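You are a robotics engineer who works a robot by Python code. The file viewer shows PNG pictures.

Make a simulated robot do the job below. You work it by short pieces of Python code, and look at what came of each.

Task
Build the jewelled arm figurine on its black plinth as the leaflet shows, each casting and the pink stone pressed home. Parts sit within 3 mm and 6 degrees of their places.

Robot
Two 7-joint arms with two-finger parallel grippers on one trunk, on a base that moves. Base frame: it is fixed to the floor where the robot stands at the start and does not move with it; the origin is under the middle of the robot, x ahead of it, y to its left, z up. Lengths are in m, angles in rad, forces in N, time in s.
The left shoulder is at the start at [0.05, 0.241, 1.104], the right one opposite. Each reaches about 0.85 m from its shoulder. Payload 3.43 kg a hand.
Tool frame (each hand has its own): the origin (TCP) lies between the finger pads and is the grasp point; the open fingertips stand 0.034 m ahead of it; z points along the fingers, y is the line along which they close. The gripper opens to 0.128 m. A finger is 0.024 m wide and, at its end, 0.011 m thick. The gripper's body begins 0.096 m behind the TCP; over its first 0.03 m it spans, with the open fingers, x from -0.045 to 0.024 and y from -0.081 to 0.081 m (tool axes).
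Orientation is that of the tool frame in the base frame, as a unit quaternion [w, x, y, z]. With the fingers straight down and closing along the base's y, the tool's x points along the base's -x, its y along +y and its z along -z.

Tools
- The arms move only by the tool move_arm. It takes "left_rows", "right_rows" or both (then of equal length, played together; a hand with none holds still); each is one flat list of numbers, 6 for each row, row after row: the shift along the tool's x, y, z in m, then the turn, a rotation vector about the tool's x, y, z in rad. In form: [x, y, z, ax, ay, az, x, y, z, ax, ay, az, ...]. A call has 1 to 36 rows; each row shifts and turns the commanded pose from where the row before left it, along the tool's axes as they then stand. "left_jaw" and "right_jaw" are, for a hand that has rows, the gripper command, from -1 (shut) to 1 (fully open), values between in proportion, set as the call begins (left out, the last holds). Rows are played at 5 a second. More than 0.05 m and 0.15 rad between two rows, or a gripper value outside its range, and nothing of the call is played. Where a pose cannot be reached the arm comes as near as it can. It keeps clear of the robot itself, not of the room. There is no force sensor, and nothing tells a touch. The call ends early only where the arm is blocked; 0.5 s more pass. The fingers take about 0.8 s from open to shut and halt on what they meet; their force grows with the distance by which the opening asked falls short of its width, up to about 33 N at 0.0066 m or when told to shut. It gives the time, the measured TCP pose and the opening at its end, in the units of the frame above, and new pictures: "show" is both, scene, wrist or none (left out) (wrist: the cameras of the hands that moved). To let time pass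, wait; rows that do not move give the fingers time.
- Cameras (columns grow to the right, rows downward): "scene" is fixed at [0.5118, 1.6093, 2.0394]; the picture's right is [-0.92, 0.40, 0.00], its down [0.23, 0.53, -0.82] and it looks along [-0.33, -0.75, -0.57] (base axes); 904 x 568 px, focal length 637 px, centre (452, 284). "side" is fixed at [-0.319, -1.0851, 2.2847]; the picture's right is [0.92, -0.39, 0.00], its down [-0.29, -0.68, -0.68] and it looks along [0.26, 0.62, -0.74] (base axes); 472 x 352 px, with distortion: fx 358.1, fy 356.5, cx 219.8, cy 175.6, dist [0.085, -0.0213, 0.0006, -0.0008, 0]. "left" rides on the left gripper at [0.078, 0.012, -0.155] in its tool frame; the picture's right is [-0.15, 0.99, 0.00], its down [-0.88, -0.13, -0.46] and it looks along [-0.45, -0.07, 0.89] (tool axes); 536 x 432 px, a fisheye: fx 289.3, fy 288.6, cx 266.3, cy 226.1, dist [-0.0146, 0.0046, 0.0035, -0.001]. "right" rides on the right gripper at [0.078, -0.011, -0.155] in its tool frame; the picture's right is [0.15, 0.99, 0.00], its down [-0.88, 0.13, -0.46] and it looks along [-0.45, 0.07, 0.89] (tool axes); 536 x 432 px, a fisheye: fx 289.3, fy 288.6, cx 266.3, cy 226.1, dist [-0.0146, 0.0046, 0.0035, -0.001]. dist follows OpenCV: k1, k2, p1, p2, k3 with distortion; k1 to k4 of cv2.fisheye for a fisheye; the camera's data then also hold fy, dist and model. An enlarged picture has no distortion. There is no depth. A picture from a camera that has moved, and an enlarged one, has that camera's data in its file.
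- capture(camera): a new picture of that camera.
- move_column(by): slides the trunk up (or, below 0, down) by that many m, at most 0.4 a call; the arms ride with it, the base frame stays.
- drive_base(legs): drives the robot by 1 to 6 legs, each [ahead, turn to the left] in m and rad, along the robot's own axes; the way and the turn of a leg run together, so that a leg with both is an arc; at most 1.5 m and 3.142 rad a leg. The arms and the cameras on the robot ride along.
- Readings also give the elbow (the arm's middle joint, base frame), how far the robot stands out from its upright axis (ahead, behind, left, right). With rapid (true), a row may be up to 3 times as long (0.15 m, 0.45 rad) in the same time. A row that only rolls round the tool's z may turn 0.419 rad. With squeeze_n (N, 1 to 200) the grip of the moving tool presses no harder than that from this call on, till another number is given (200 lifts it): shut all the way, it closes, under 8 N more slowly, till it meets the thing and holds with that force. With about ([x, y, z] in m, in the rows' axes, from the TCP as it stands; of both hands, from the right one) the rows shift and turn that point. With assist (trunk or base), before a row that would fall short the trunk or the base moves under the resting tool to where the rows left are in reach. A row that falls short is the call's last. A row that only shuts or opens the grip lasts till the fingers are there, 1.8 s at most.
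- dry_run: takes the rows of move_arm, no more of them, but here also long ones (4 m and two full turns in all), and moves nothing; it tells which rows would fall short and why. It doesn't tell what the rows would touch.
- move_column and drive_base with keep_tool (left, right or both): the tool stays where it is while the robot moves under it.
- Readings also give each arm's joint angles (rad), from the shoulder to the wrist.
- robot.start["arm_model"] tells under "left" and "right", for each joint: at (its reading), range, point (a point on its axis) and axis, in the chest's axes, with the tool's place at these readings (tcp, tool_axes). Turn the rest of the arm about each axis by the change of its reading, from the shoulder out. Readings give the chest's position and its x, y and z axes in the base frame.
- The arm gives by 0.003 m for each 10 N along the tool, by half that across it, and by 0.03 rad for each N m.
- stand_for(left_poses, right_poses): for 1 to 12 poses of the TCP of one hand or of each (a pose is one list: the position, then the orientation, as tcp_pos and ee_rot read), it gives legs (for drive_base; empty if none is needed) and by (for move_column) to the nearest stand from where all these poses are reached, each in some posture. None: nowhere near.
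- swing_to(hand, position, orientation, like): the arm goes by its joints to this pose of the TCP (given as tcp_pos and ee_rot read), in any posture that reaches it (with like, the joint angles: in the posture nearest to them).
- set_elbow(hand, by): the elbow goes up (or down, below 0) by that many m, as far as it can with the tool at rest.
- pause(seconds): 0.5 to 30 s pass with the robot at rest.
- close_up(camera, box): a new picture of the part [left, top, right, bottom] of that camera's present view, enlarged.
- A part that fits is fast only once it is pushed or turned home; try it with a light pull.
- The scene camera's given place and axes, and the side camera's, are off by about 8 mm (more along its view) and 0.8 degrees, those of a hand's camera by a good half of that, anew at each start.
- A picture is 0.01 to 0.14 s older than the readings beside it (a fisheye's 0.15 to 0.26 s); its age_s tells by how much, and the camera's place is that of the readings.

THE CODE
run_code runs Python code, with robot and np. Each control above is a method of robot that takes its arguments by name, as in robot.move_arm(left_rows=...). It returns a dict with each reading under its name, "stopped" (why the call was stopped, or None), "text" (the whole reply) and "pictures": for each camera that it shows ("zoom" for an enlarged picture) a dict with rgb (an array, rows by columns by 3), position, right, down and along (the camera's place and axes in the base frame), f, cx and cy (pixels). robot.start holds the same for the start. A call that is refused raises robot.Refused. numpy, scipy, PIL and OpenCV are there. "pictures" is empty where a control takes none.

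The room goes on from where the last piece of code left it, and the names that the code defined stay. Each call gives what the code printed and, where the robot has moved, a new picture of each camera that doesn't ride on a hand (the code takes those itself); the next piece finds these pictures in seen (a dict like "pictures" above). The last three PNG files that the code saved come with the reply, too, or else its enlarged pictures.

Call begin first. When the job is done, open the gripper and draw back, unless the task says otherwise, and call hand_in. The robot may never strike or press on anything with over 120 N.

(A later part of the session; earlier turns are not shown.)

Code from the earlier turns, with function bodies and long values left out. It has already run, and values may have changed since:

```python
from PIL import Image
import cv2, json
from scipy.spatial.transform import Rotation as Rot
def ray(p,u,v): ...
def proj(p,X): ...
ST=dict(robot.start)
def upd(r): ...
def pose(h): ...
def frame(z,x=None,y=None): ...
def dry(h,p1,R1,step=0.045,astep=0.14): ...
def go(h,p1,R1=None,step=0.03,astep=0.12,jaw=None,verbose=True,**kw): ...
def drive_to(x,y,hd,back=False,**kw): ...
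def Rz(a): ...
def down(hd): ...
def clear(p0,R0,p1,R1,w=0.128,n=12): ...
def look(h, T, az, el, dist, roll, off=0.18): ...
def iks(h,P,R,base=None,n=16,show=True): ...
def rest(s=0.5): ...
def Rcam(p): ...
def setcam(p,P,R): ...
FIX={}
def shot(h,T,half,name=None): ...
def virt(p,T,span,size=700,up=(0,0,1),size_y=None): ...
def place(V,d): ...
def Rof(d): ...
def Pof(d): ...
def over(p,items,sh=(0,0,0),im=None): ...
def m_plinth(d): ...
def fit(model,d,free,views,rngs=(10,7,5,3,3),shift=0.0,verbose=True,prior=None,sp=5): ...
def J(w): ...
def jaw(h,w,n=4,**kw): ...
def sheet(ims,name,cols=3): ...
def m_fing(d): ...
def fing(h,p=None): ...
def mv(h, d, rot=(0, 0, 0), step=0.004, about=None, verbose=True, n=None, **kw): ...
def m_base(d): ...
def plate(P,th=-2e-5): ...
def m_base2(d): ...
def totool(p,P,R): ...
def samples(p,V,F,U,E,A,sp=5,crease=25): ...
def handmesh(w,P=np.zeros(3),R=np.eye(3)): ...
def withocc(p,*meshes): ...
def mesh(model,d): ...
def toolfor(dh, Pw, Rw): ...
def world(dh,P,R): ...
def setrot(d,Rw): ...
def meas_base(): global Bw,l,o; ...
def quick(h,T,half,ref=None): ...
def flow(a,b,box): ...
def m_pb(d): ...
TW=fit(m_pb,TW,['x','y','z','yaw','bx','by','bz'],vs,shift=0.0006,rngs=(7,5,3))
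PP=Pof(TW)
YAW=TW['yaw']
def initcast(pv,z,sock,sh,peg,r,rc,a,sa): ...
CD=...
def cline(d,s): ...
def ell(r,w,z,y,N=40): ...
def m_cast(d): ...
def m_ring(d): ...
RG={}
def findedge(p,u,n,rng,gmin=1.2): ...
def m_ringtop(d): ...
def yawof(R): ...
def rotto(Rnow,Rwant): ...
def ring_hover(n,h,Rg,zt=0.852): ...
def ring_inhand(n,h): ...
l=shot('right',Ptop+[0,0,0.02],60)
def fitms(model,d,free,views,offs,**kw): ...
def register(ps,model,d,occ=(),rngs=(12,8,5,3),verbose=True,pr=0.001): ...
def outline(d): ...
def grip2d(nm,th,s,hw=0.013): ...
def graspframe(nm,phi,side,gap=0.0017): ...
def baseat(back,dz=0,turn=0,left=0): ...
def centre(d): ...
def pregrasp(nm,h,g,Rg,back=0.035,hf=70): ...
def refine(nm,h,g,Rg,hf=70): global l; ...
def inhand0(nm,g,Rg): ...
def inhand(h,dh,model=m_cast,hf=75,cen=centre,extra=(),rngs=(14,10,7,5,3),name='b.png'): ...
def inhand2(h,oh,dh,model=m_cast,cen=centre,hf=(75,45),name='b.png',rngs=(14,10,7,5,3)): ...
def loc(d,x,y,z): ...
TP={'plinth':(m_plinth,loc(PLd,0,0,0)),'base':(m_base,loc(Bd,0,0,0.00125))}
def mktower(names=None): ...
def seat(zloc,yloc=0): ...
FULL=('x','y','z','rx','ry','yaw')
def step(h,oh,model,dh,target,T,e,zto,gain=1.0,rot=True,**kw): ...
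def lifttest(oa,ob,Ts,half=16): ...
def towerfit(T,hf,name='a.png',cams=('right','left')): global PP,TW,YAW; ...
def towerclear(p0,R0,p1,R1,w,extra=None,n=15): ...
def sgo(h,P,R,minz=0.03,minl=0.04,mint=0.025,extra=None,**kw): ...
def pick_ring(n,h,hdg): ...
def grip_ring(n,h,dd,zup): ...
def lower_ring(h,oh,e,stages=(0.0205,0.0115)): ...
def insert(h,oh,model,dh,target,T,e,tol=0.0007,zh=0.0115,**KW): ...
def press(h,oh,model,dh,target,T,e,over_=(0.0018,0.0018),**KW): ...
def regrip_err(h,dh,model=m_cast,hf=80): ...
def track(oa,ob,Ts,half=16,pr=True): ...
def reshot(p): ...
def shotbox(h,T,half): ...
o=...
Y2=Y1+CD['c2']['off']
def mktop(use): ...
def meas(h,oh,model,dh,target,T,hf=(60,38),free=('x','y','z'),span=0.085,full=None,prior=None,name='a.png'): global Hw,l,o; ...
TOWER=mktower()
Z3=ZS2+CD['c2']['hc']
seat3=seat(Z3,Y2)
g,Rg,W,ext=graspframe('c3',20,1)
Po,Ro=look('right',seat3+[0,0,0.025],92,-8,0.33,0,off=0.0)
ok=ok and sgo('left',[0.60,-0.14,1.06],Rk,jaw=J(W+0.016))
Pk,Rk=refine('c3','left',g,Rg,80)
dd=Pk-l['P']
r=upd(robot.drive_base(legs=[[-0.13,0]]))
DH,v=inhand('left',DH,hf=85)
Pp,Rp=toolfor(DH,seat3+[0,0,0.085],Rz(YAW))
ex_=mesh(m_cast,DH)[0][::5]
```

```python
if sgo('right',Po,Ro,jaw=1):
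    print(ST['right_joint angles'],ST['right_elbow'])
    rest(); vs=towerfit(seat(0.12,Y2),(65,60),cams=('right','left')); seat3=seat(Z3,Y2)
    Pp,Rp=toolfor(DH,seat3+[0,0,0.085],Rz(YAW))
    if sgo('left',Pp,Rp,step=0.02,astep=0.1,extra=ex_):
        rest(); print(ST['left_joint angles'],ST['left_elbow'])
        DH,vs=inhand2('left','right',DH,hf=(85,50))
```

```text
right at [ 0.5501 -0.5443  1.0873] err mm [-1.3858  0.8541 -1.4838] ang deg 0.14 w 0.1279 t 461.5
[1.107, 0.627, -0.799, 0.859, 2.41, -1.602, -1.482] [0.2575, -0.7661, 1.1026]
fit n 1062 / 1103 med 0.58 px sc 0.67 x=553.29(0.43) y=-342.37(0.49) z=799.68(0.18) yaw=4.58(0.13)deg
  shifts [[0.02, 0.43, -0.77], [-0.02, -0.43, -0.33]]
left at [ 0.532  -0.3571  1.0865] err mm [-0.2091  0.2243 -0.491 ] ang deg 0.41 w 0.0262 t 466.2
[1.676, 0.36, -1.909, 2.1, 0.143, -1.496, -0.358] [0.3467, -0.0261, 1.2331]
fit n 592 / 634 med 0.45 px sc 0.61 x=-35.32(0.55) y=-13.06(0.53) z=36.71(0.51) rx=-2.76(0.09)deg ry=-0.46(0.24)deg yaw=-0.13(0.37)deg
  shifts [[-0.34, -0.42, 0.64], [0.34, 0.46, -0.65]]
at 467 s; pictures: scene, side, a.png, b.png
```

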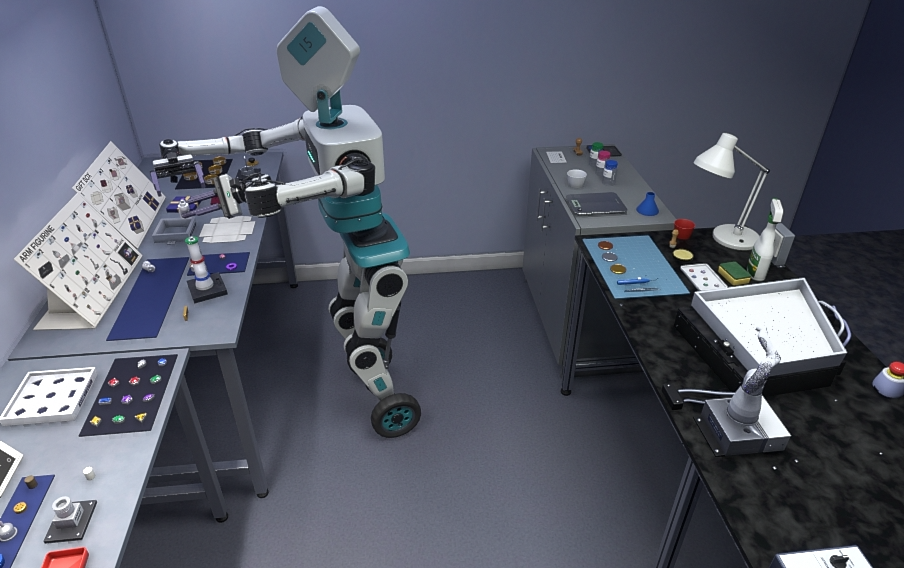

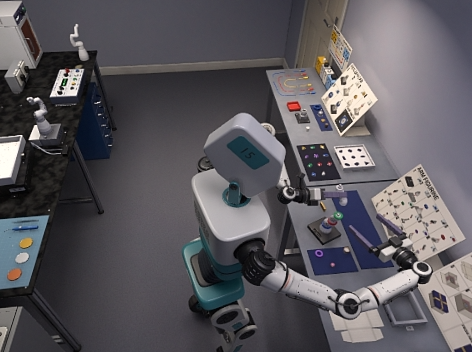

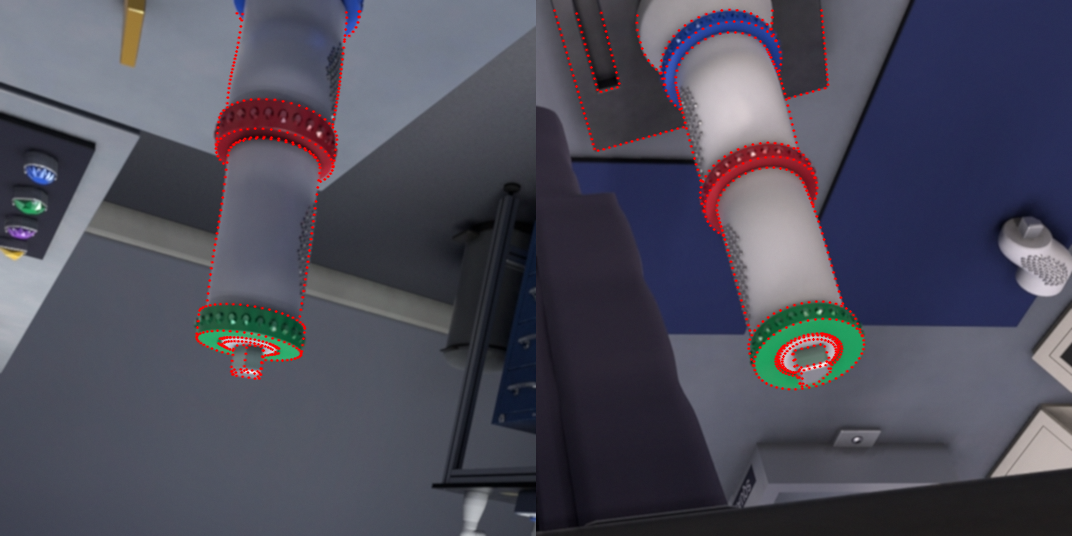

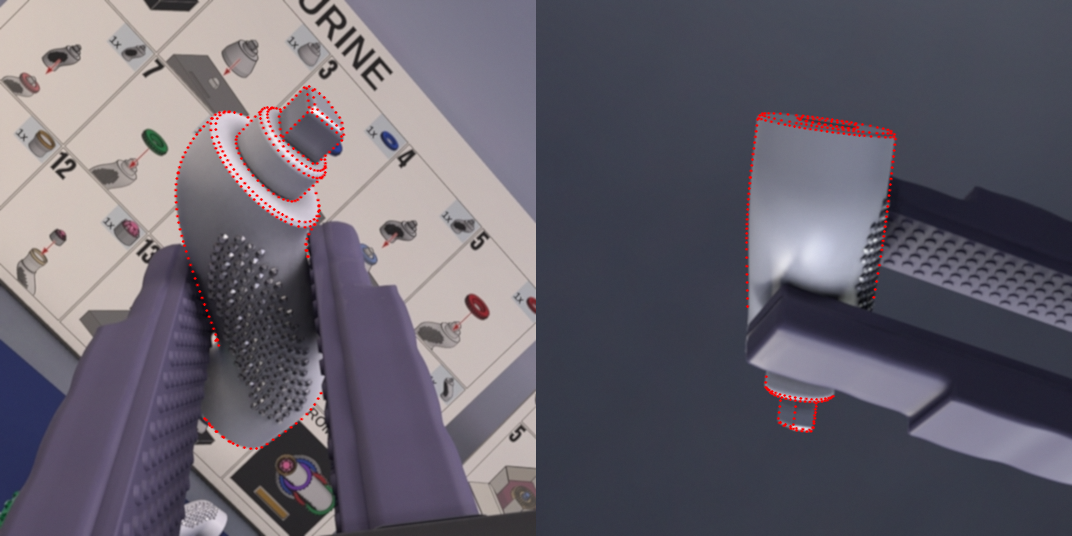

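```python
Pp,Rp=toolfor(DH,seat3+[0,0,0.018],Rz(YAW))
go('left',Pp+[0,0,0.012],Rp,step=0.012); go('left',Pp,Rp,step=0.004); rest()
T=seat3+[0,0,0.02]; KW=dict(hf=(95,45),free=FULL,span=0.1); e=meas('left','right',m_cast,DH,seat3,T,**KW); print(ST['left_elbow'],ST['left_joint angles'])
```

```text
left at [ 0.5336 -0.3579  1.032 ] err mm [ 1.6824 -0.4656 -0.1326] ang deg 0.45 w 0.0262 t 468.4
left at [ 0.5305 -0.3567  1.0192] err mm [-1.4176  0.7344 -0.9326] ang deg 0.26 w 0.0262 t 469.2
  reg left [ 0.01  0.29 -0.49] sc 0.73
  reg right [-0.12  0.6  -0.98] sc 0.62
fit n 382 / 414 med 0.61 px sc 0.60 x=554.76(0.10) y=-381.17(0.19) z=981.25(0.07) rx=-0.37(0.12)deg ry=-0.44(0.26)deg yaw=4.93(0.38)deg
offset mm [-1.73  1.24 19.06] tilt [-0.37 -0.44] yaw err 0.36 tcp [ 0.5304 -0.3561  1.0201]
[0.3482, -0.041, 1.196] [1.55, 0.304, -2.021, 2.019, -0.003, -1.522, -0.258]
at 470 s; pictures: scene, side, a.png
```

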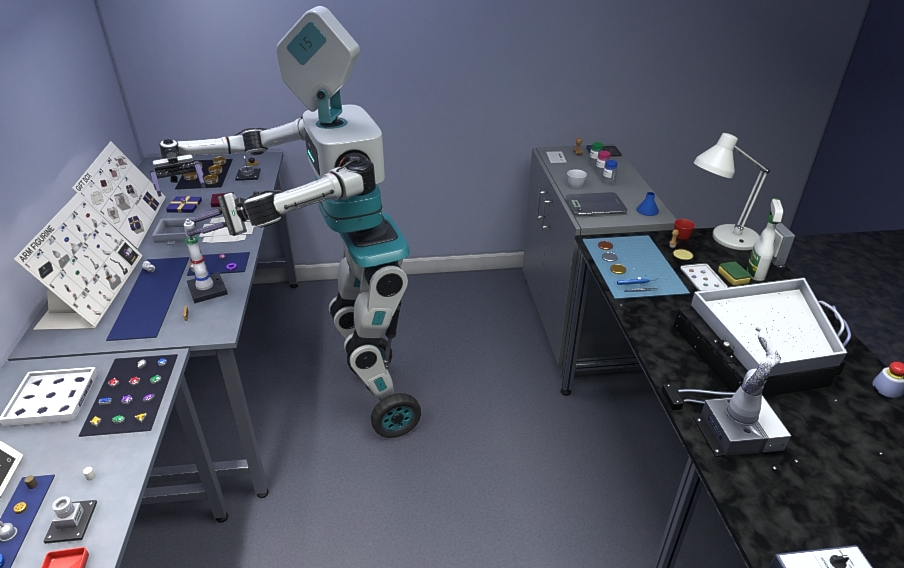

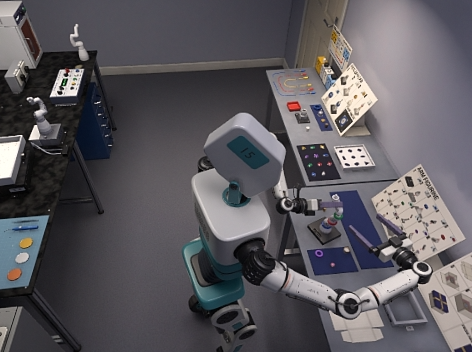

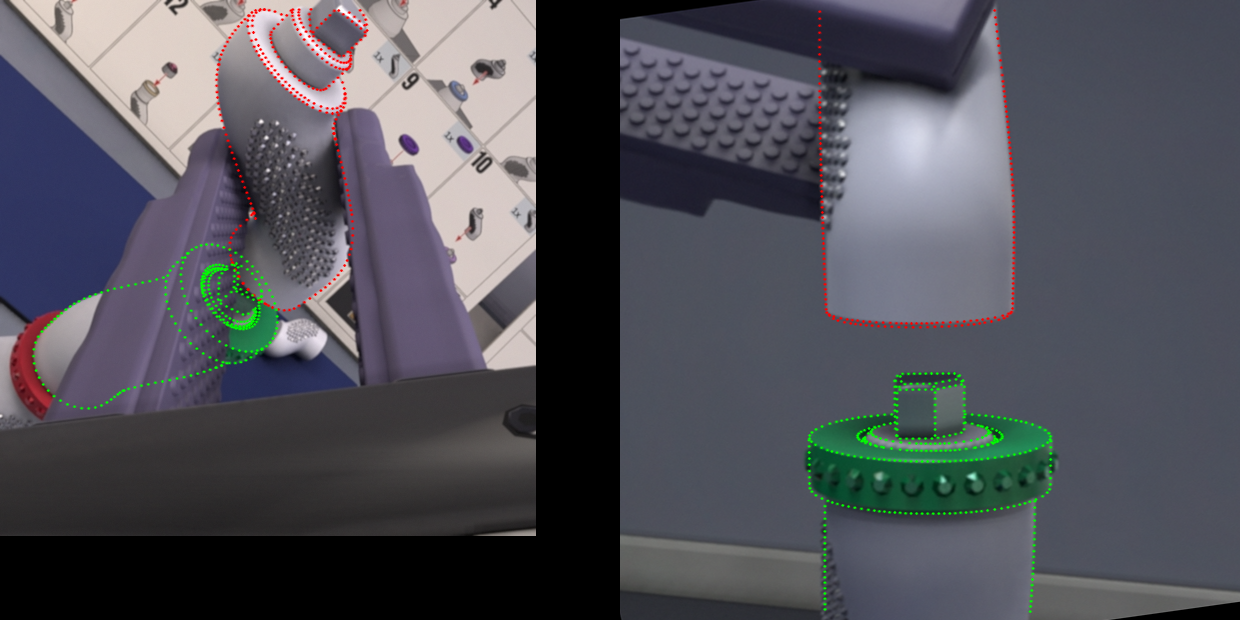

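```python
s=shot('scene',seat(0.11,Y2),47); print(s['f'],s['rgb'].shape)
Image.fromarray(over(s,[(TOWER,TW)])).save('a.png')
print(proj(s,[seat(Z3+0.009,Y2),PP]))
```

```text
3848.3 (568, 904, 3)
[[426.3731 188.0805]
 [509.4988 483.5738]]
at 470 s; pictures: a.png
```

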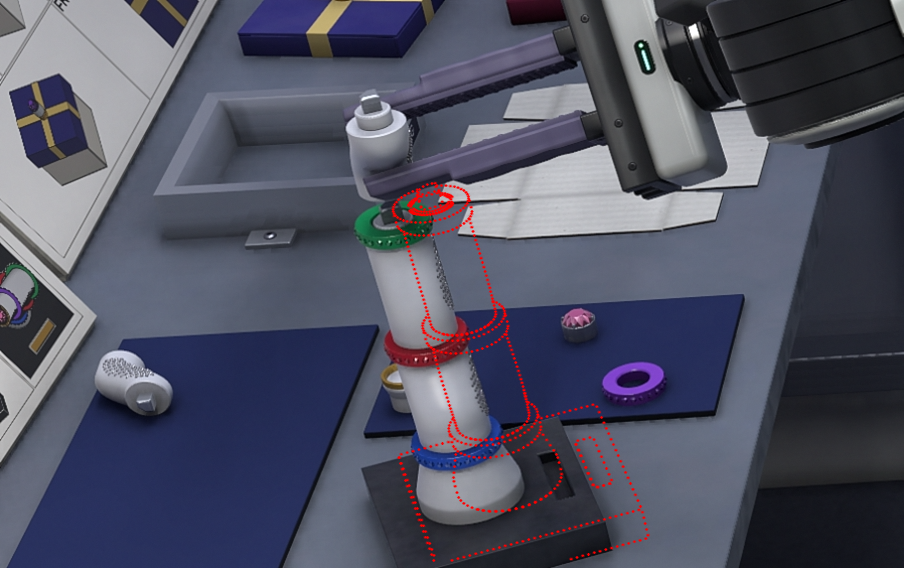

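```python
a_=ray(s,472,497); b_=ray(s,509.5,483.6); dR=Rot.from_rotvec(np.cross(a_,b_)).as_matrix()
s2=setcam(s,s['position'],dR@Rcam(s)); hm=handmesh(ST['left_width']+0.001,*pose('left'))
f=fit(TOWER,dict(TW,rx=0,ry=0),['x','y','z','rx','ry'],[withocc(s2,hm,mesh(m_cast,Hw))],rngs=(8,6,4,3,2),prior=dict(rx=0.015,ry=0.015),sp=3)
Rd=Rof(dict(TW))@Rof(f).T; FIX['scene']=(Pof(TW)+Rd@(s2['position']-Pof(f)),Rd@Rcam(s2)); print(FIX['scene'][0])
TOP=mktop(['c2','green','red'])
def meas(h,oh,model,dh,target,T,hf=(60,38),free=('x','y','z'),span=0.085,full=None,prior=None,name='a.png',scene=False):
    global o,l,Hw,sc_
    l=shot(h,T,hf[0]); o=shot(oh,T,hf[1])
    Hw=world(dh,l['P'],l['R']); hm=handmesh(ST[h+'_width']+0.001,l['P'],l['R']); pm=mesh(full or model,Hw); tm=mesh(TOP,TW); om=handmesh(ST[oh+'_width']+0.001,o['P'],o['R'])
    l,=register([l],TOP,TW,[pm,hm]); o,=register([o],TOP,TW,[pm,hm,om]); vs=[withocc(l,hm,tm),withocc(o,hm,tm,om)]; show=[l,virt(o,T,span,620)]
    if scene:
        s=shot('scene',T,47); s=virt(s,T,0.16,500); s,=register([s],TOP,TW,[pm,hm,om],rngs=(8,6,4,3)); vs.append(withocc(s,hm,tm,om)); show.append(s); sc_=s
    Hw=fit(model,Hw,list(free),vs,rngs=(12,8,5,3,3),prior=prior or dict(rx=0.01,ry=0.01,yaw=0.01))
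    e=Pof(Hw)-target; print('offset mm',(e*1000).round(2),'tilt',np.degrees([Hw['rx'],Hw['ry']]).round(2),'yaw err %.2f'%np.degrees(Hw['yaw']-YAW),'tcp',l['P'])
    sheet([over(p,[(model,Hw),(TOP,TW)]) for p in show],name)
    return e
KW['scene']=True
e=meas('left','right',m_cast,DH,seat3,T,**KW)
P,R=look('right',seat3+[0,0,0.02],55,-8,0.37,0,off=0.0); print(P)
if sgo('right',P,R):
    rest(); KW['hf']=(95,40); e=meas('left','right',m_cast,DH,seat3,T,**KW)
```

```text
fit n 995 / 1000 med 0.43 px sc 0.76 x=553.07(0.09) y=-349.42(1.54) z=795.52(0.95) rx=-0.30(0.13)deg ry=0.21(0.06)deg
[0.5075 1.6098 2.0538]
  reg left [ 0.1   0.24 -0.51] sc 0.65
  reg right [-0.12  0.54 -0.97] sc 0.62
  reg scene [-0.18  0.14 -0.46] sc 0.60
fit n 618 / 670 med 0.55 px sc 0.61 x=554.68(0.09) y=-381.65(0.15) z=981.15(0.07) rx=-0.59(0.10)deg ry=-0.25(0.22)deg yaw=4.45(0.31)deg
offset mm [-1.81  0.76 18.96] tilt [-0.59 -0.25] yaw err -0.13 tcp [ 0.5304 -0.3561  1.0201]
[ 0.4316 -0.5416  1.0894]
right at [ 0.433  -0.5409  1.0911] err mm [1.4087 0.7115 1.7493] ang deg 0.42 w 0.1279 t 471.4
  reg left [ 0.05  0.44 -0.63] sc 0.67
  reg right [ 0.42  0.34 -0.87] sc 0.61
  reg scene [-0.21  0.16 -0.46] sc 0.60
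fit n 655 / 686 med 0.56 px sc 0.61 x=554.66(0.12) y=-381.44(0.13) z=981.10(0.07) rx=-0.34(0.09)deg ry=0.04(0.23)deg yaw=4.62(0.33)deg
offset mm [-1.84  0.97 18.91] tilt [-0.34  0.04] yaw err 0.05 tcp [ 0.5305 -0.356   1.0202]
at 472 s; pictures: scene, side, a.png
```

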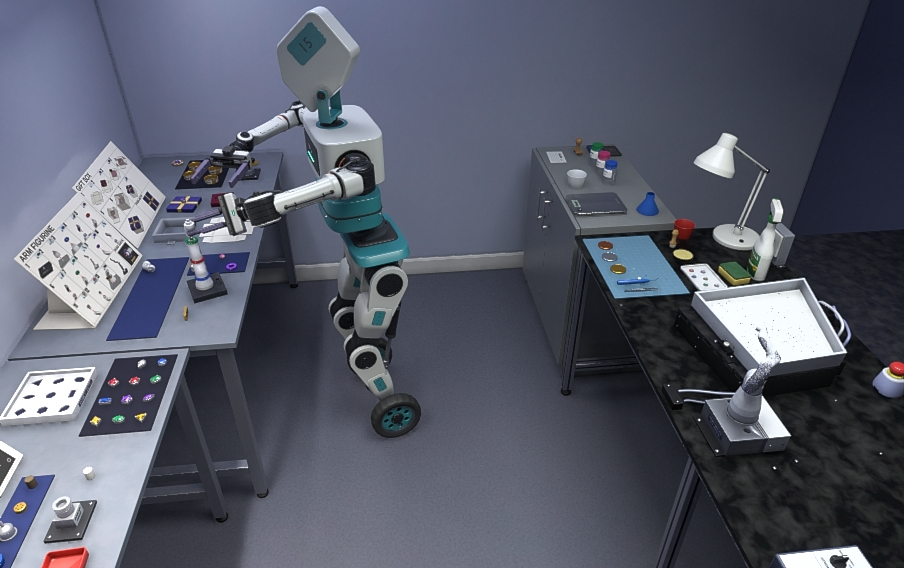

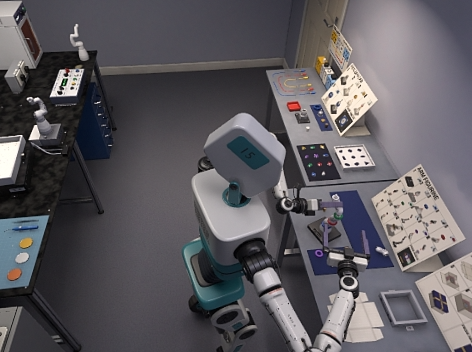

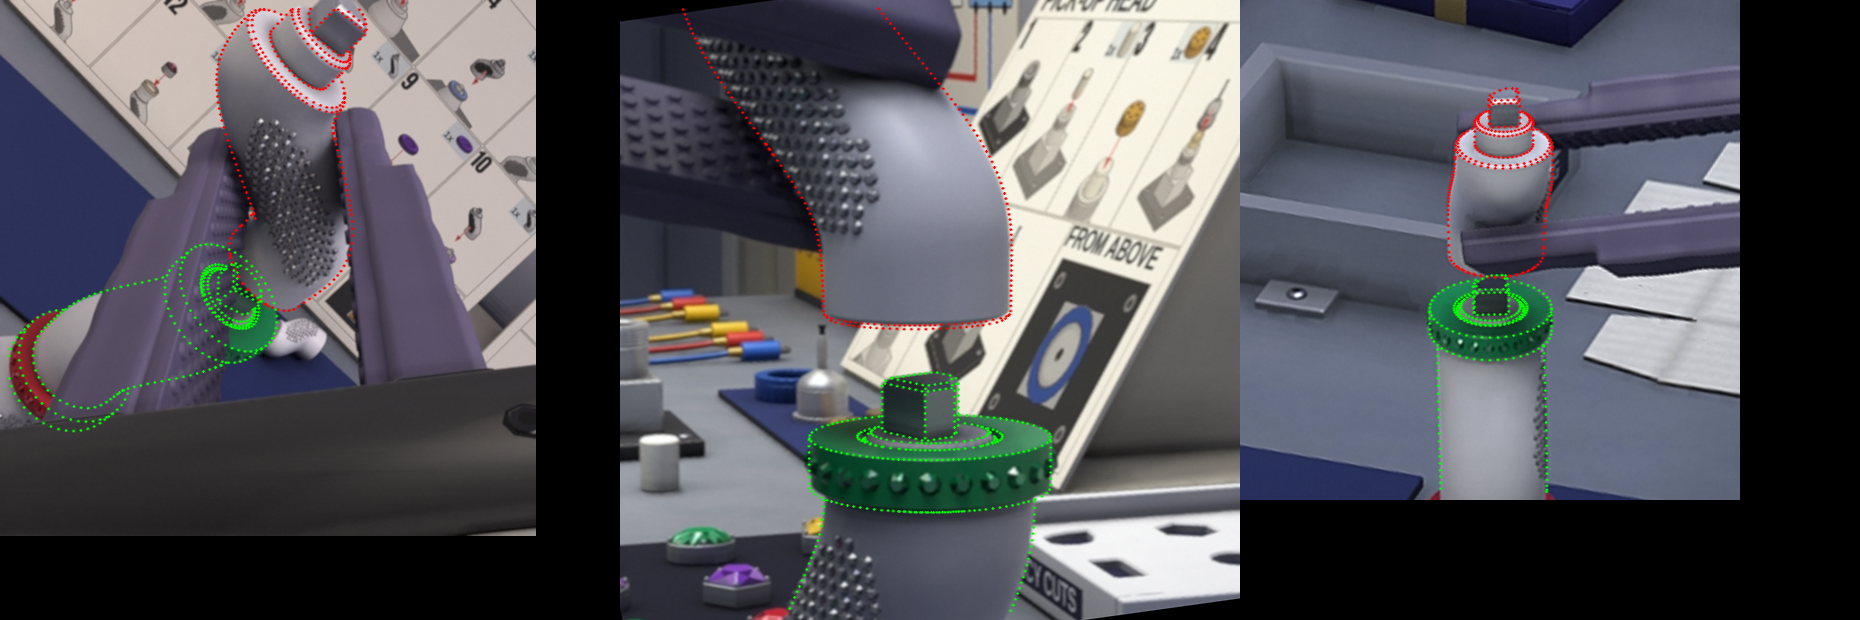

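```python
e=insert('left','right',m_cast,DH,seat3,T,e,**KW)
```

```text
left moved [ 0.3 -1.2 -5.2] to [ 0.5308 -0.358   1.0143] w 0.0262  t 472.9
  reg left [-0.38  0.25 -0.15] sc 0.69
  reg right [ 0.42  0.29 -0.69] sc 0.60
  reg scene [-0.2   0.13 -0.42] sc 0.63
fit n 669 / 707 med 0.58 px sc 0.61 x=556.39(0.12) y=-381.81(0.13) z=974.41(0.07) rx=0.38(0.09)deg ry=0.30(0.22)deg yaw=4.84(0.32)deg
offset mm [-0.11  0.6  12.23] tilt [0.38 0.3 ] yaw err 0.27 tcp [ 0.5321 -0.3572  1.0144]
left moved [ 2.2 -0.3 -6.3] to [ 0.533  -0.3583  1.0079] w 0.0262  t 474.5
  reg left [0.59 0.57 0.16] sc 0.65
  reg right [ 0.4   0.27 -0.65] sc 0.61
  reg scene [-0.22  0.15 -0.24] sc 0.68
fit n 679 / 721 med 0.64 px sc 0.60 x=556.51(0.13) y=-382.84(0.14) z=967.45(0.07) rx=0.05(0.10)deg ry=0.44(0.23)deg yaw=4.79(0.33)deg
offset mm [ 0.02 -0.43  5.26] tilt [0.05 0.44] yaw err 0.21 tcp [ 0.5334 -0.3576  1.0075]
at 475 s; pictures: scene, side, a.png
```

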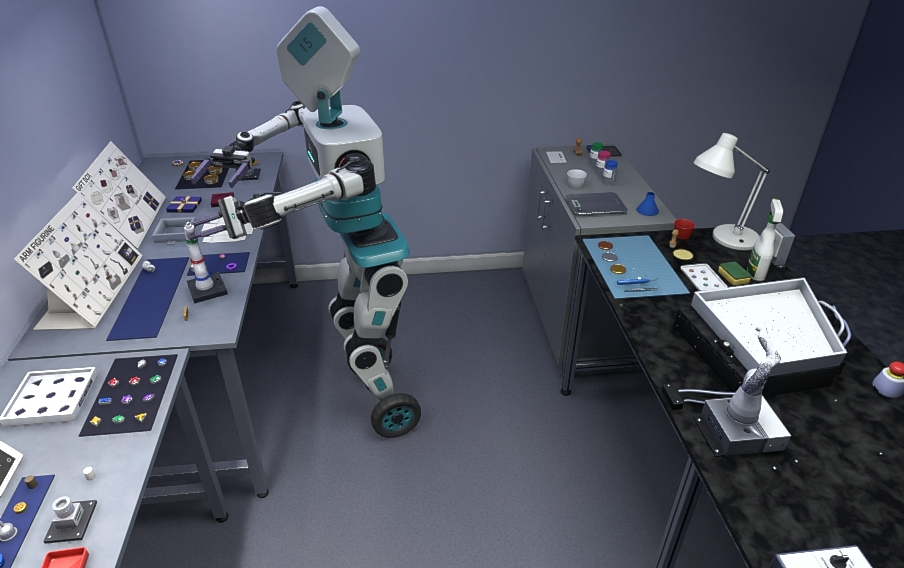

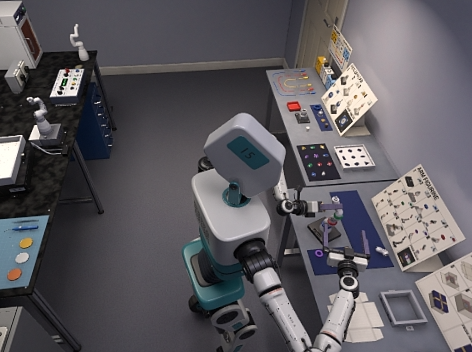

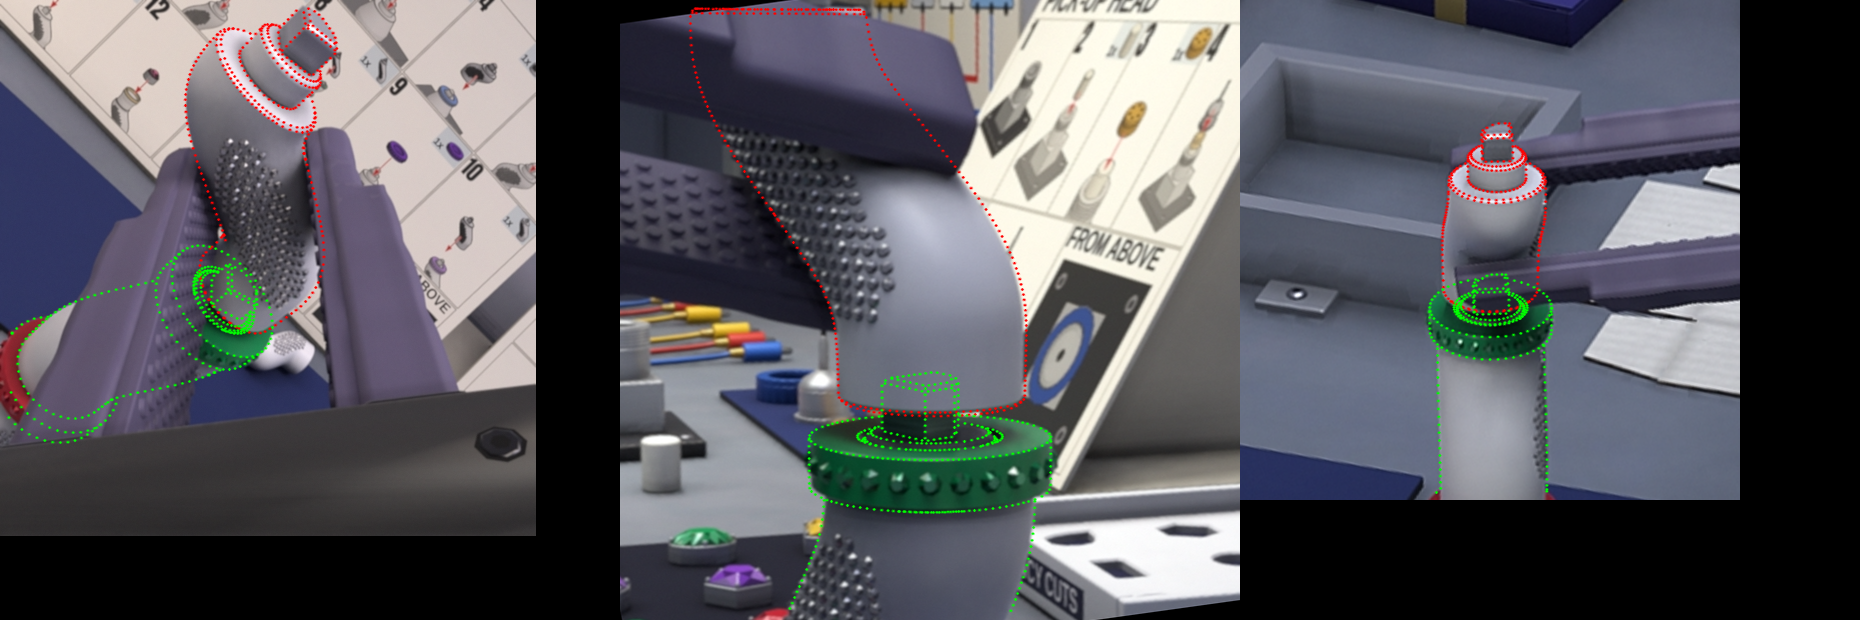

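```python
mv('left',[0,0.0002,0],verbose=False)
e,ov=press('left','right',m_cast,DH,seat3,T,e,over_=(0.0015,0.0015,0.001),**KW)
```

```text
left moved [-1.2  0.  -7.1] to [ 0.5319 -0.3584  1.0008] w 0.0262  t 476.9
  reg left [ 0.13  0.56 -0.33] sc 0.68
  reg right [ 0.89  0.4  -0.77] sc 0.60
  reg scene [-0.01  0.07 -0.01] sc 0.77
fit n 668 / 705 med 0.62 px sc 0.60 x=556.42(0.13) y=-383.13(0.15) z=961.16(0.07) rx=-0.00(0.10)deg ry=0.14(0.23)deg yaw=4.72(0.33)deg
offset mm [-0.08 -0.72 -1.02] tilt [-0.    0.14] yaw err 0.14 tcp [ 0.5332 -0.3581  1.0005]
left moved [-0.1 -0.1 -0.1] to [ 0.5319 -0.3584  1.0008] w 0.0262  t 478.1
  reg left [-0.08  0.45 -0.4 ] sc 0.67
  reg right [ 0.87  0.37 -0.77] sc 0.59
  reg scene [-0.11  0.05  0.01] sc 0.77
fit n 665 / 707 med 0.70 px sc 0.58 x=556.56(0.12) y=-382.96(0.14) z=961.16(0.07) rx=0.11(0.10)deg ry=0.01(0.23)deg yaw=4.84(0.33)deg
offset mm [ 0.07 -0.55 -1.03] tilt [0.11 0.01] yaw err 0.26 tcp [ 0.533  -0.3583  1.0005]
left moved [-0.1 -0.1  0. ] to [ 0.5317 -0.3585  1.0008] w 0.0262  t 479.0
  reg left [-0.24  0.34 -0.46] sc 0.66
  reg right [ 0.8   0.31 -0.77] sc 0.58
  reg scene [-0.17  0.02  0.04] sc 0.78
fit n 698 / 736 med 0.71 px sc 0.57 x=556.44(0.12) y=-383.17(0.14) z=961.69(0.07) rx=-0.31(0.09)deg ry=0.00(0.23)deg yaw=4.96(0.33)deg
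offset mm [-0.06 -0.76 -0.5 ] tilt [-0.31  0.  ] yaw err 0.39 tcp [ 0.5323 -0.358   1.0008]
left moved [-0.1  0.  -0.1] to [ 0.5315 -0.3585  1.0007] w 0.0262  t 480.0
  reg left [-0.29  0.42 -0.52] sc 0.67
  reg right [ 1.06  0.27 -0.5 ] sc 0.57
  reg scene [-0.22  0.03  0.03] sc 0.76
fit n 694 / 735 med 0.73 px sc 0.57 x=556.25(0.13) y=-383.40(0.14) z=961.73(0.07) rx=-0.43(0.10)deg ry=0.06(0.23)deg yaw=4.91(0.33)deg
offset mm [-0.24 -0.99 -0.45] tilt [-0.43  0.06] yaw err 0.33 tcp [ 0.5322 -0.358   1.0007]
overtravel mm 3.8
at 481 s; pictures: scene, side, a.png
```

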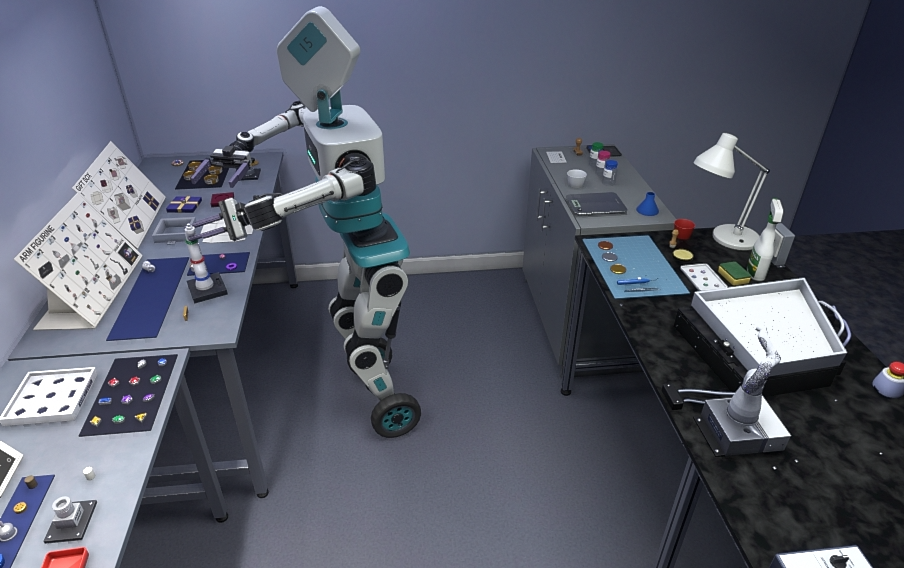

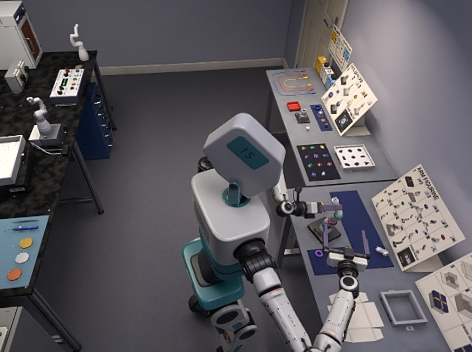

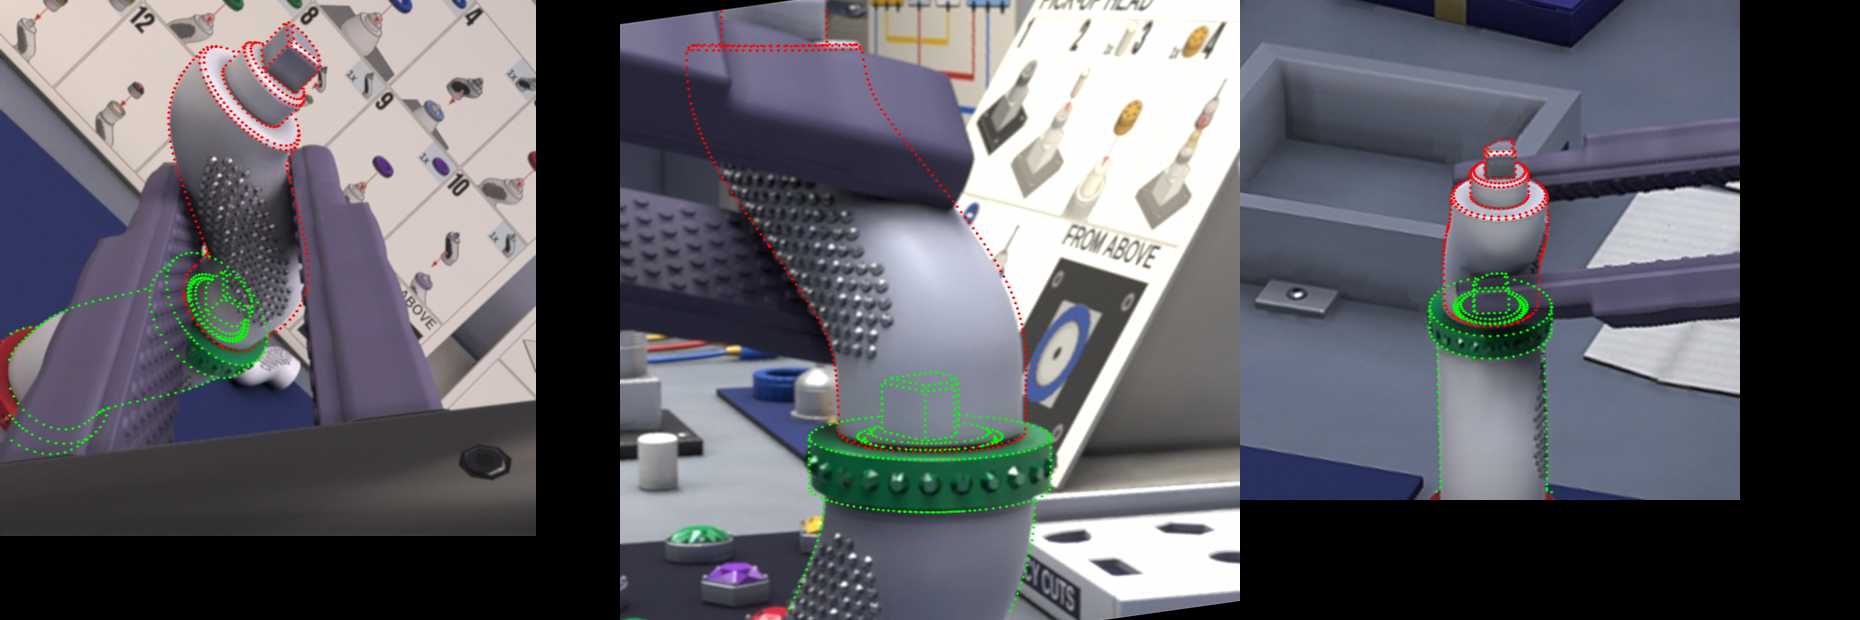

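```python
oa=shotbox('right',seat3+[0,0,0.012],48)
TS={'part':seat3+[-0.009,-0.004,0.021],'ring':seat3+[-0.011,-0.016,-0.005],'below':seat3+[-0.014,0.0,-0.026]}
im=oa['rgb'].copy()
for X in TS.values():
    u,v=proj(oa,X)[0].round().astype(int); cv2.rectangle(im,(u-20,v-10),(u+20,v+10),(0,255,0))
tot=0
for dz in(0.002,0.0015,0.001,0.001,0.0007):
    mv('left',[0,0,dz],step=0.001); tot+=dz; rest(); ob=reshot(oa); t_=track(oa,ob,TS,half=10)
    if t_['part'][1]>0.6: break
print(tot); sheet([im,ob['rgb']],'a.png')
```

```text
left moved [0.4 0.1 0.1] to [ 0.5319 -0.3584  1.0008] w 0.0262  t 481.3
   part side 0.18 up 0.01 (0.99); ring side 0.13 up 0.03 (0.98); below side 0.10 up 0.01 (0.97)
left moved [0.  0.2 0. ] to [ 0.5319 -0.3582  1.0008] w 0.0262  t 482.2
   part side -0.19 up 0.21 (0.99); ring side -0.25 up 0.22 (0.99); below side -0.25 up 0.22 (0.98)
left moved [ 0.  -0.1  0.1] to [ 0.5319 -0.3583  1.0009] w 0.0262  t 483.3
   part side -0.31 up 0.41 (1.00); ring side -0.37 up 0.40 (0.99); below side -0.38 up 0.39 (0.99)
left moved [0. 0. 0.] to [ 0.532  -0.3583  1.0009] w 0.0262  t 484.0
   part side -0.35 up 0.52 (0.99); ring side -0.42 up 0.52 (0.97); below side -0.40 up 0.51 (0.94)
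left moved [0.1 0.  0.1] to [ 0.5322 -0.3583  1.001 ] w 0.0262  t 484.8
   part side -0.10 up 0.83 (0.99); ring side -0.19 up 0.82 (0.99); below side -0.23 up 0.82 (0.96)
0.006200000000000001
at 485 s; pictures: scene, side, a.png
```

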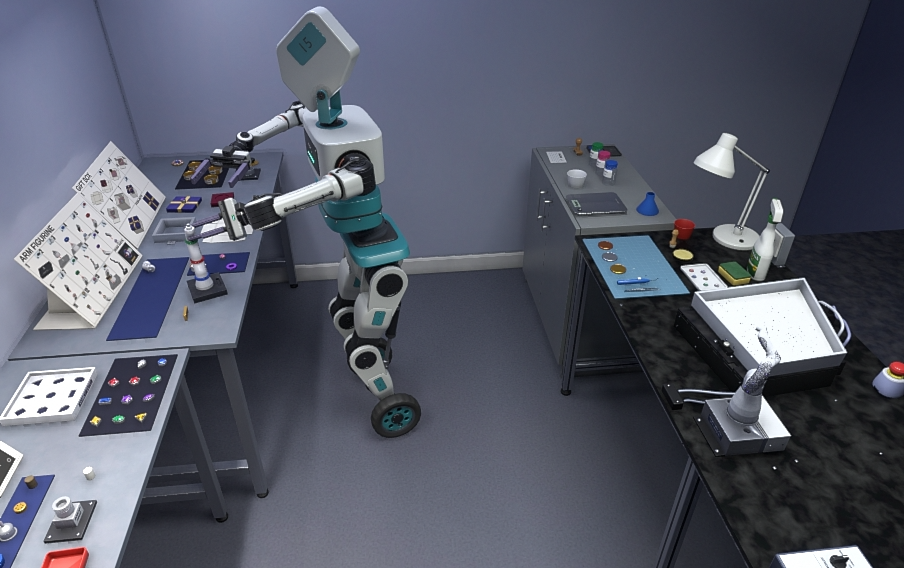

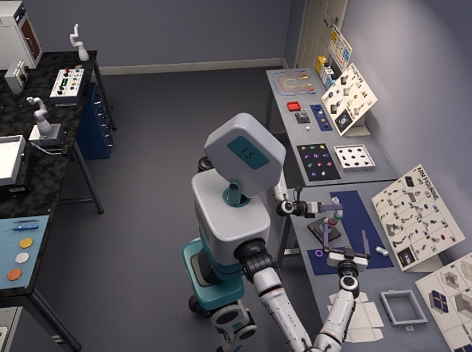

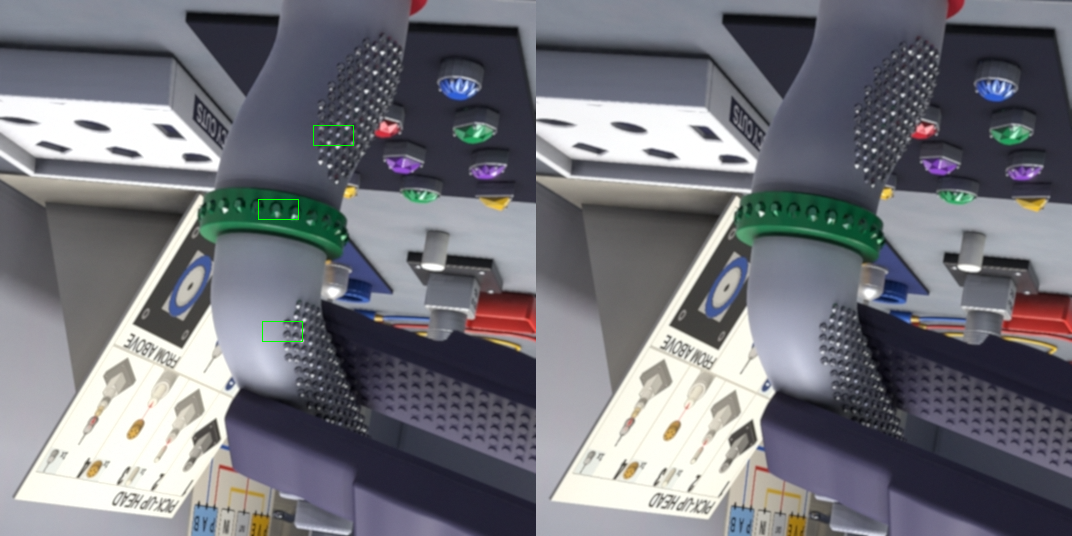

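```python
print('background',flow(oa,ob,[400,40,510,210]),flow(oa,ob,[50,330,200,480]),'px per mm',np.linalg.norm(np.diff(proj(oa,[seat3,seat3+[0,0,0.001]]),axis=0)))
mv('left',[0,0,-0.006],step=0.001); rest(); ob=reshot(oa); track(oa,ob,TS,half=10)
mv('left',[0,0,0.0032],step=0.001); rest(); ob=reshot(oa); track(oa,ob,TS,half=10)
jaw('left',0.040,n=5); rest(); ob=reshot(oa); track(oa,ob,TS,half=10); print('background',flow(oa,ob,[400,40,510,210]))
P,R=pose('left'); mv('left',-R[:,2]*0.02,step=0.004); mv('left',-R[:,2]*0.05,step=0.012); rest()
TP['c3']=(m_cast,loc(CD['c3'],0,Y2,Z3-0.0006)); TOWER=mktower(); TOP=mktop(['c3'])
vs=towerfit(seat(0.18,Y2/2),(62,95))
```

```text
background [0.69 1.24 0.99] [0.62 1.12 0.99] px per mm 4.1698995927036595
left moved [ 0.   1.1 -2.3] to [ 0.5327 -0.3565  0.9996] w 0.0262  t 486.8
   part side 0.22 up 0.17 (0.99); ring side 0.20 up 0.15 (0.98); below side 0.18 up 0.17 (0.96)
left moved [0.5 0.3 0.1] to [ 0.5331 -0.3562  0.9997] w 0.0262  t 488.4
   part side 0.03 up 0.32 (0.99); ring side -0.06 up 0.33 (0.98); below side -0.08 up 0.32 (0.95)
jaw left 0.0403 None 490.2
   part side -0.45 up 0.38 (0.99); ring side -0.47 up 0.39 (0.95); below side -0.37 up 0.37 (0.97)
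background [0.3  0.58 0.99]
left moved [-19.6   2.    4.4] to [ 0.5135 -0.3542  1.0042] w 0.0403  t 492.3
left moved [-48.3   9.7  11.5] to [ 0.4652 -0.3445  1.0157] w 0.0403  t 493.6
fit n 888 / 914 med 0.58 px sc 0.63 x=553.62(0.47) y=-342.27(0.45) z=799.72(0.18) yaw=5.24(0.23)deg
  shifts [[-0.06, -0.3, -0.07], [0.06, 0.31, -0.62]]
at 494 s; pictures: scene, side, a.png
```

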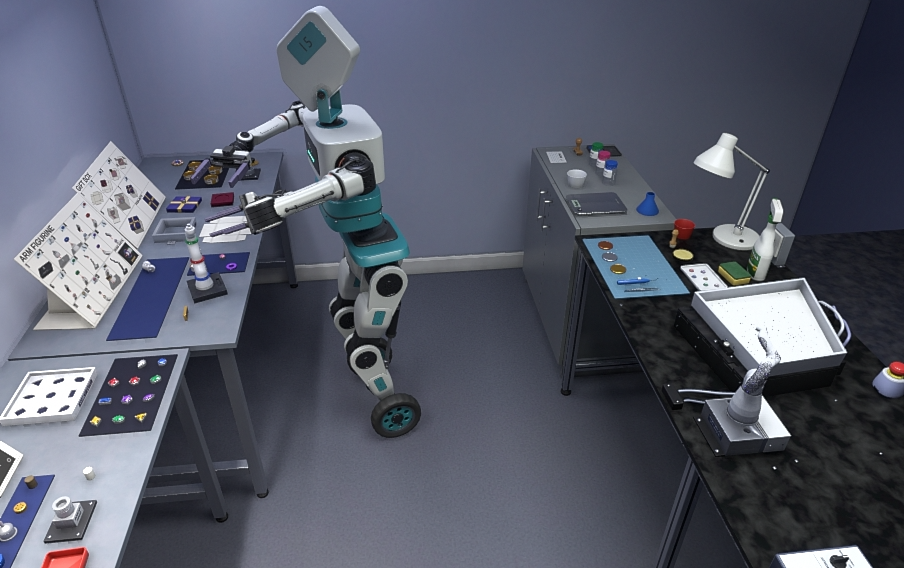

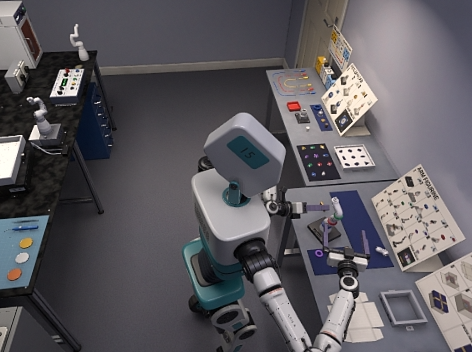

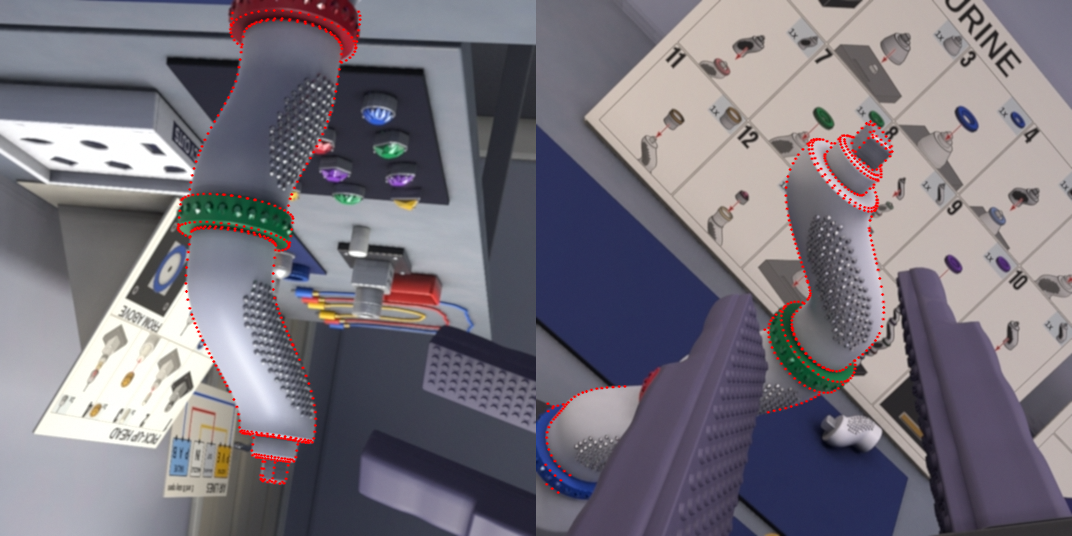

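```python
TW['yaw']=YAW=np.radians(4.9)
P,R=pose('left'); ok=sgo('left',[0.40,-0.22,1.08],R,mint=0.02)
Y3=Y2+CD['c3']['off']; ZS3=Z3-0.0006+CD['c3']['H']; Ptop=seat(ZS3,Y3); print(Ptop)
Po,Ro=look('left',Ptop+[-0.13,0,0.012],-88,-14,0.34,0,off=0.0)
print(Po,dry('left',Po,Ro),ST['left_joint angles']); iks('left',Po,Ro,n=8)
Rg=down(np.radians(28)); Pb=Pof(RG['purple'])
print(towerclear(Pb+[0,0,0.2],Rg,Pb+[0,0,0.035],Rg,0.047),dry('right',[Pb[0]-0.02,Pb[1]-0.03,1.0],Rg),towerclear(*pose('right'),np.array([Pb[0]-0.02,Pb[1]-0.03,1.0]),Rg,0.128))
```

```text
NOT GOING 0.166 0.42 0.039 left hand would fall short: row 3, 4 (row 3: joint 4 at its end (1 is at the shoulder); short by 0.031 m and 0.0 rad; the last pose is in reach with the trunk moved by -0.25 m; with assist the robot looks for a place from which the rows are in reach)
[ 0.5535 -0.3403  1.0242]
[ 0.4059 -0.1802  1.1566] every row is in reach [1.503, 0.302, -2.049, 2.215, -0.054, -1.738, -0.255]
    [ 0.68  1.24 -0.5   1.91 -0.62  1.11  2.02] m 0.60 elbow [0.14 0.18 1.13]
    [ 1.54  1.38 -1.52  1.91 -0.3   1.    1.75] m 0.60 elbow [0.13 0.19 1.21]
0.048 every row is in reach 0.127
at 494 s; pictures: scene, side
```

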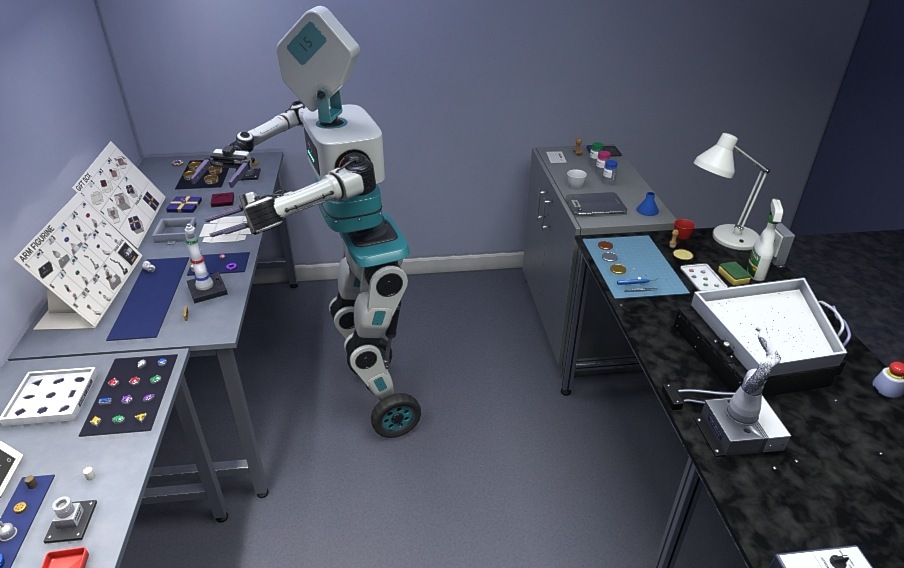

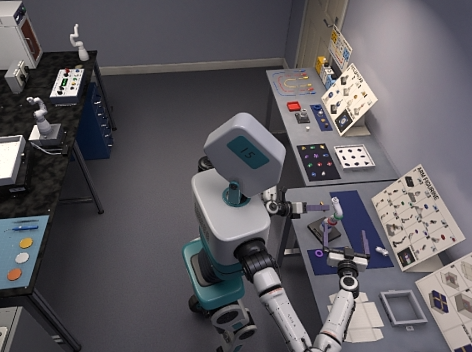

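```python
P,R=pose('left'); ok=sgo('left',[0.465,-0.30,1.10],R,mint=0.02) and sgo('left',Po,Ro,jaw=1); print(ST['left_joint angles'],ST['left_elbow'])
if ok and sgo('right',[Pb[0]-0.02,Pb[1]-0.03,1.0],Rg,jaw=J(0.048)) and sgo('right',[Pb[0],Pb[1],0.90],Rg,step=0.015):
    print(ST['right_joint angles']); dd=pick_ring('purple','right',28)
```

```text
left at [ 0.4655 -0.3     1.1008] err mm [0.5 0.  0.8] ang deg 0.28 w 0.0403 t 495.2
left at [ 0.4064 -0.181   1.1572] err mm [ 0.543  -0.8005  0.5633] ang deg 0.33 w 0.1279 t 499.7
[1.491, 1.384, -1.47, 1.915, 2.824, -0.995, -1.381] [0.133, 0.192, 1.2073]
right at [ 0.4329 -0.4688  1.0002] err mm [1.0151 0.281  0.2   ] ang deg 0.43 w 0.0719 t 502.8
right at [ 0.4536 -0.4383  0.8987] err mm [ 1.7151  0.781  -1.3   ] ang deg 0.26 w 0.0479 t 505.2
[1.295, 0.403, -1.443, 1.587, 1.319, -1.588, 0.641]
right at [ 0.4517 -0.4409  0.8536] err mm [-0.1849 -1.819   1.6   ] ang deg 0.17 w 0.0479 t 506.4
fit n 354 / 354 med 0.26 px sc 0.88 x=453.68(0.03) y=-441.40(0.03)
right moved [  3.2  -1.8 -31.6] to [ 0.4546 -0.4427  0.8219] w 0.0479  t 508.3
fit n 256 / 258 med 0.16 px sc 0.92 x=453.15(0.11) y=-441.50(0.08) z=784.06(0.30)
to go [-1.2308 -0.1074 -3.588 ]
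at 509 s; pictures: scene, side, a.png
```

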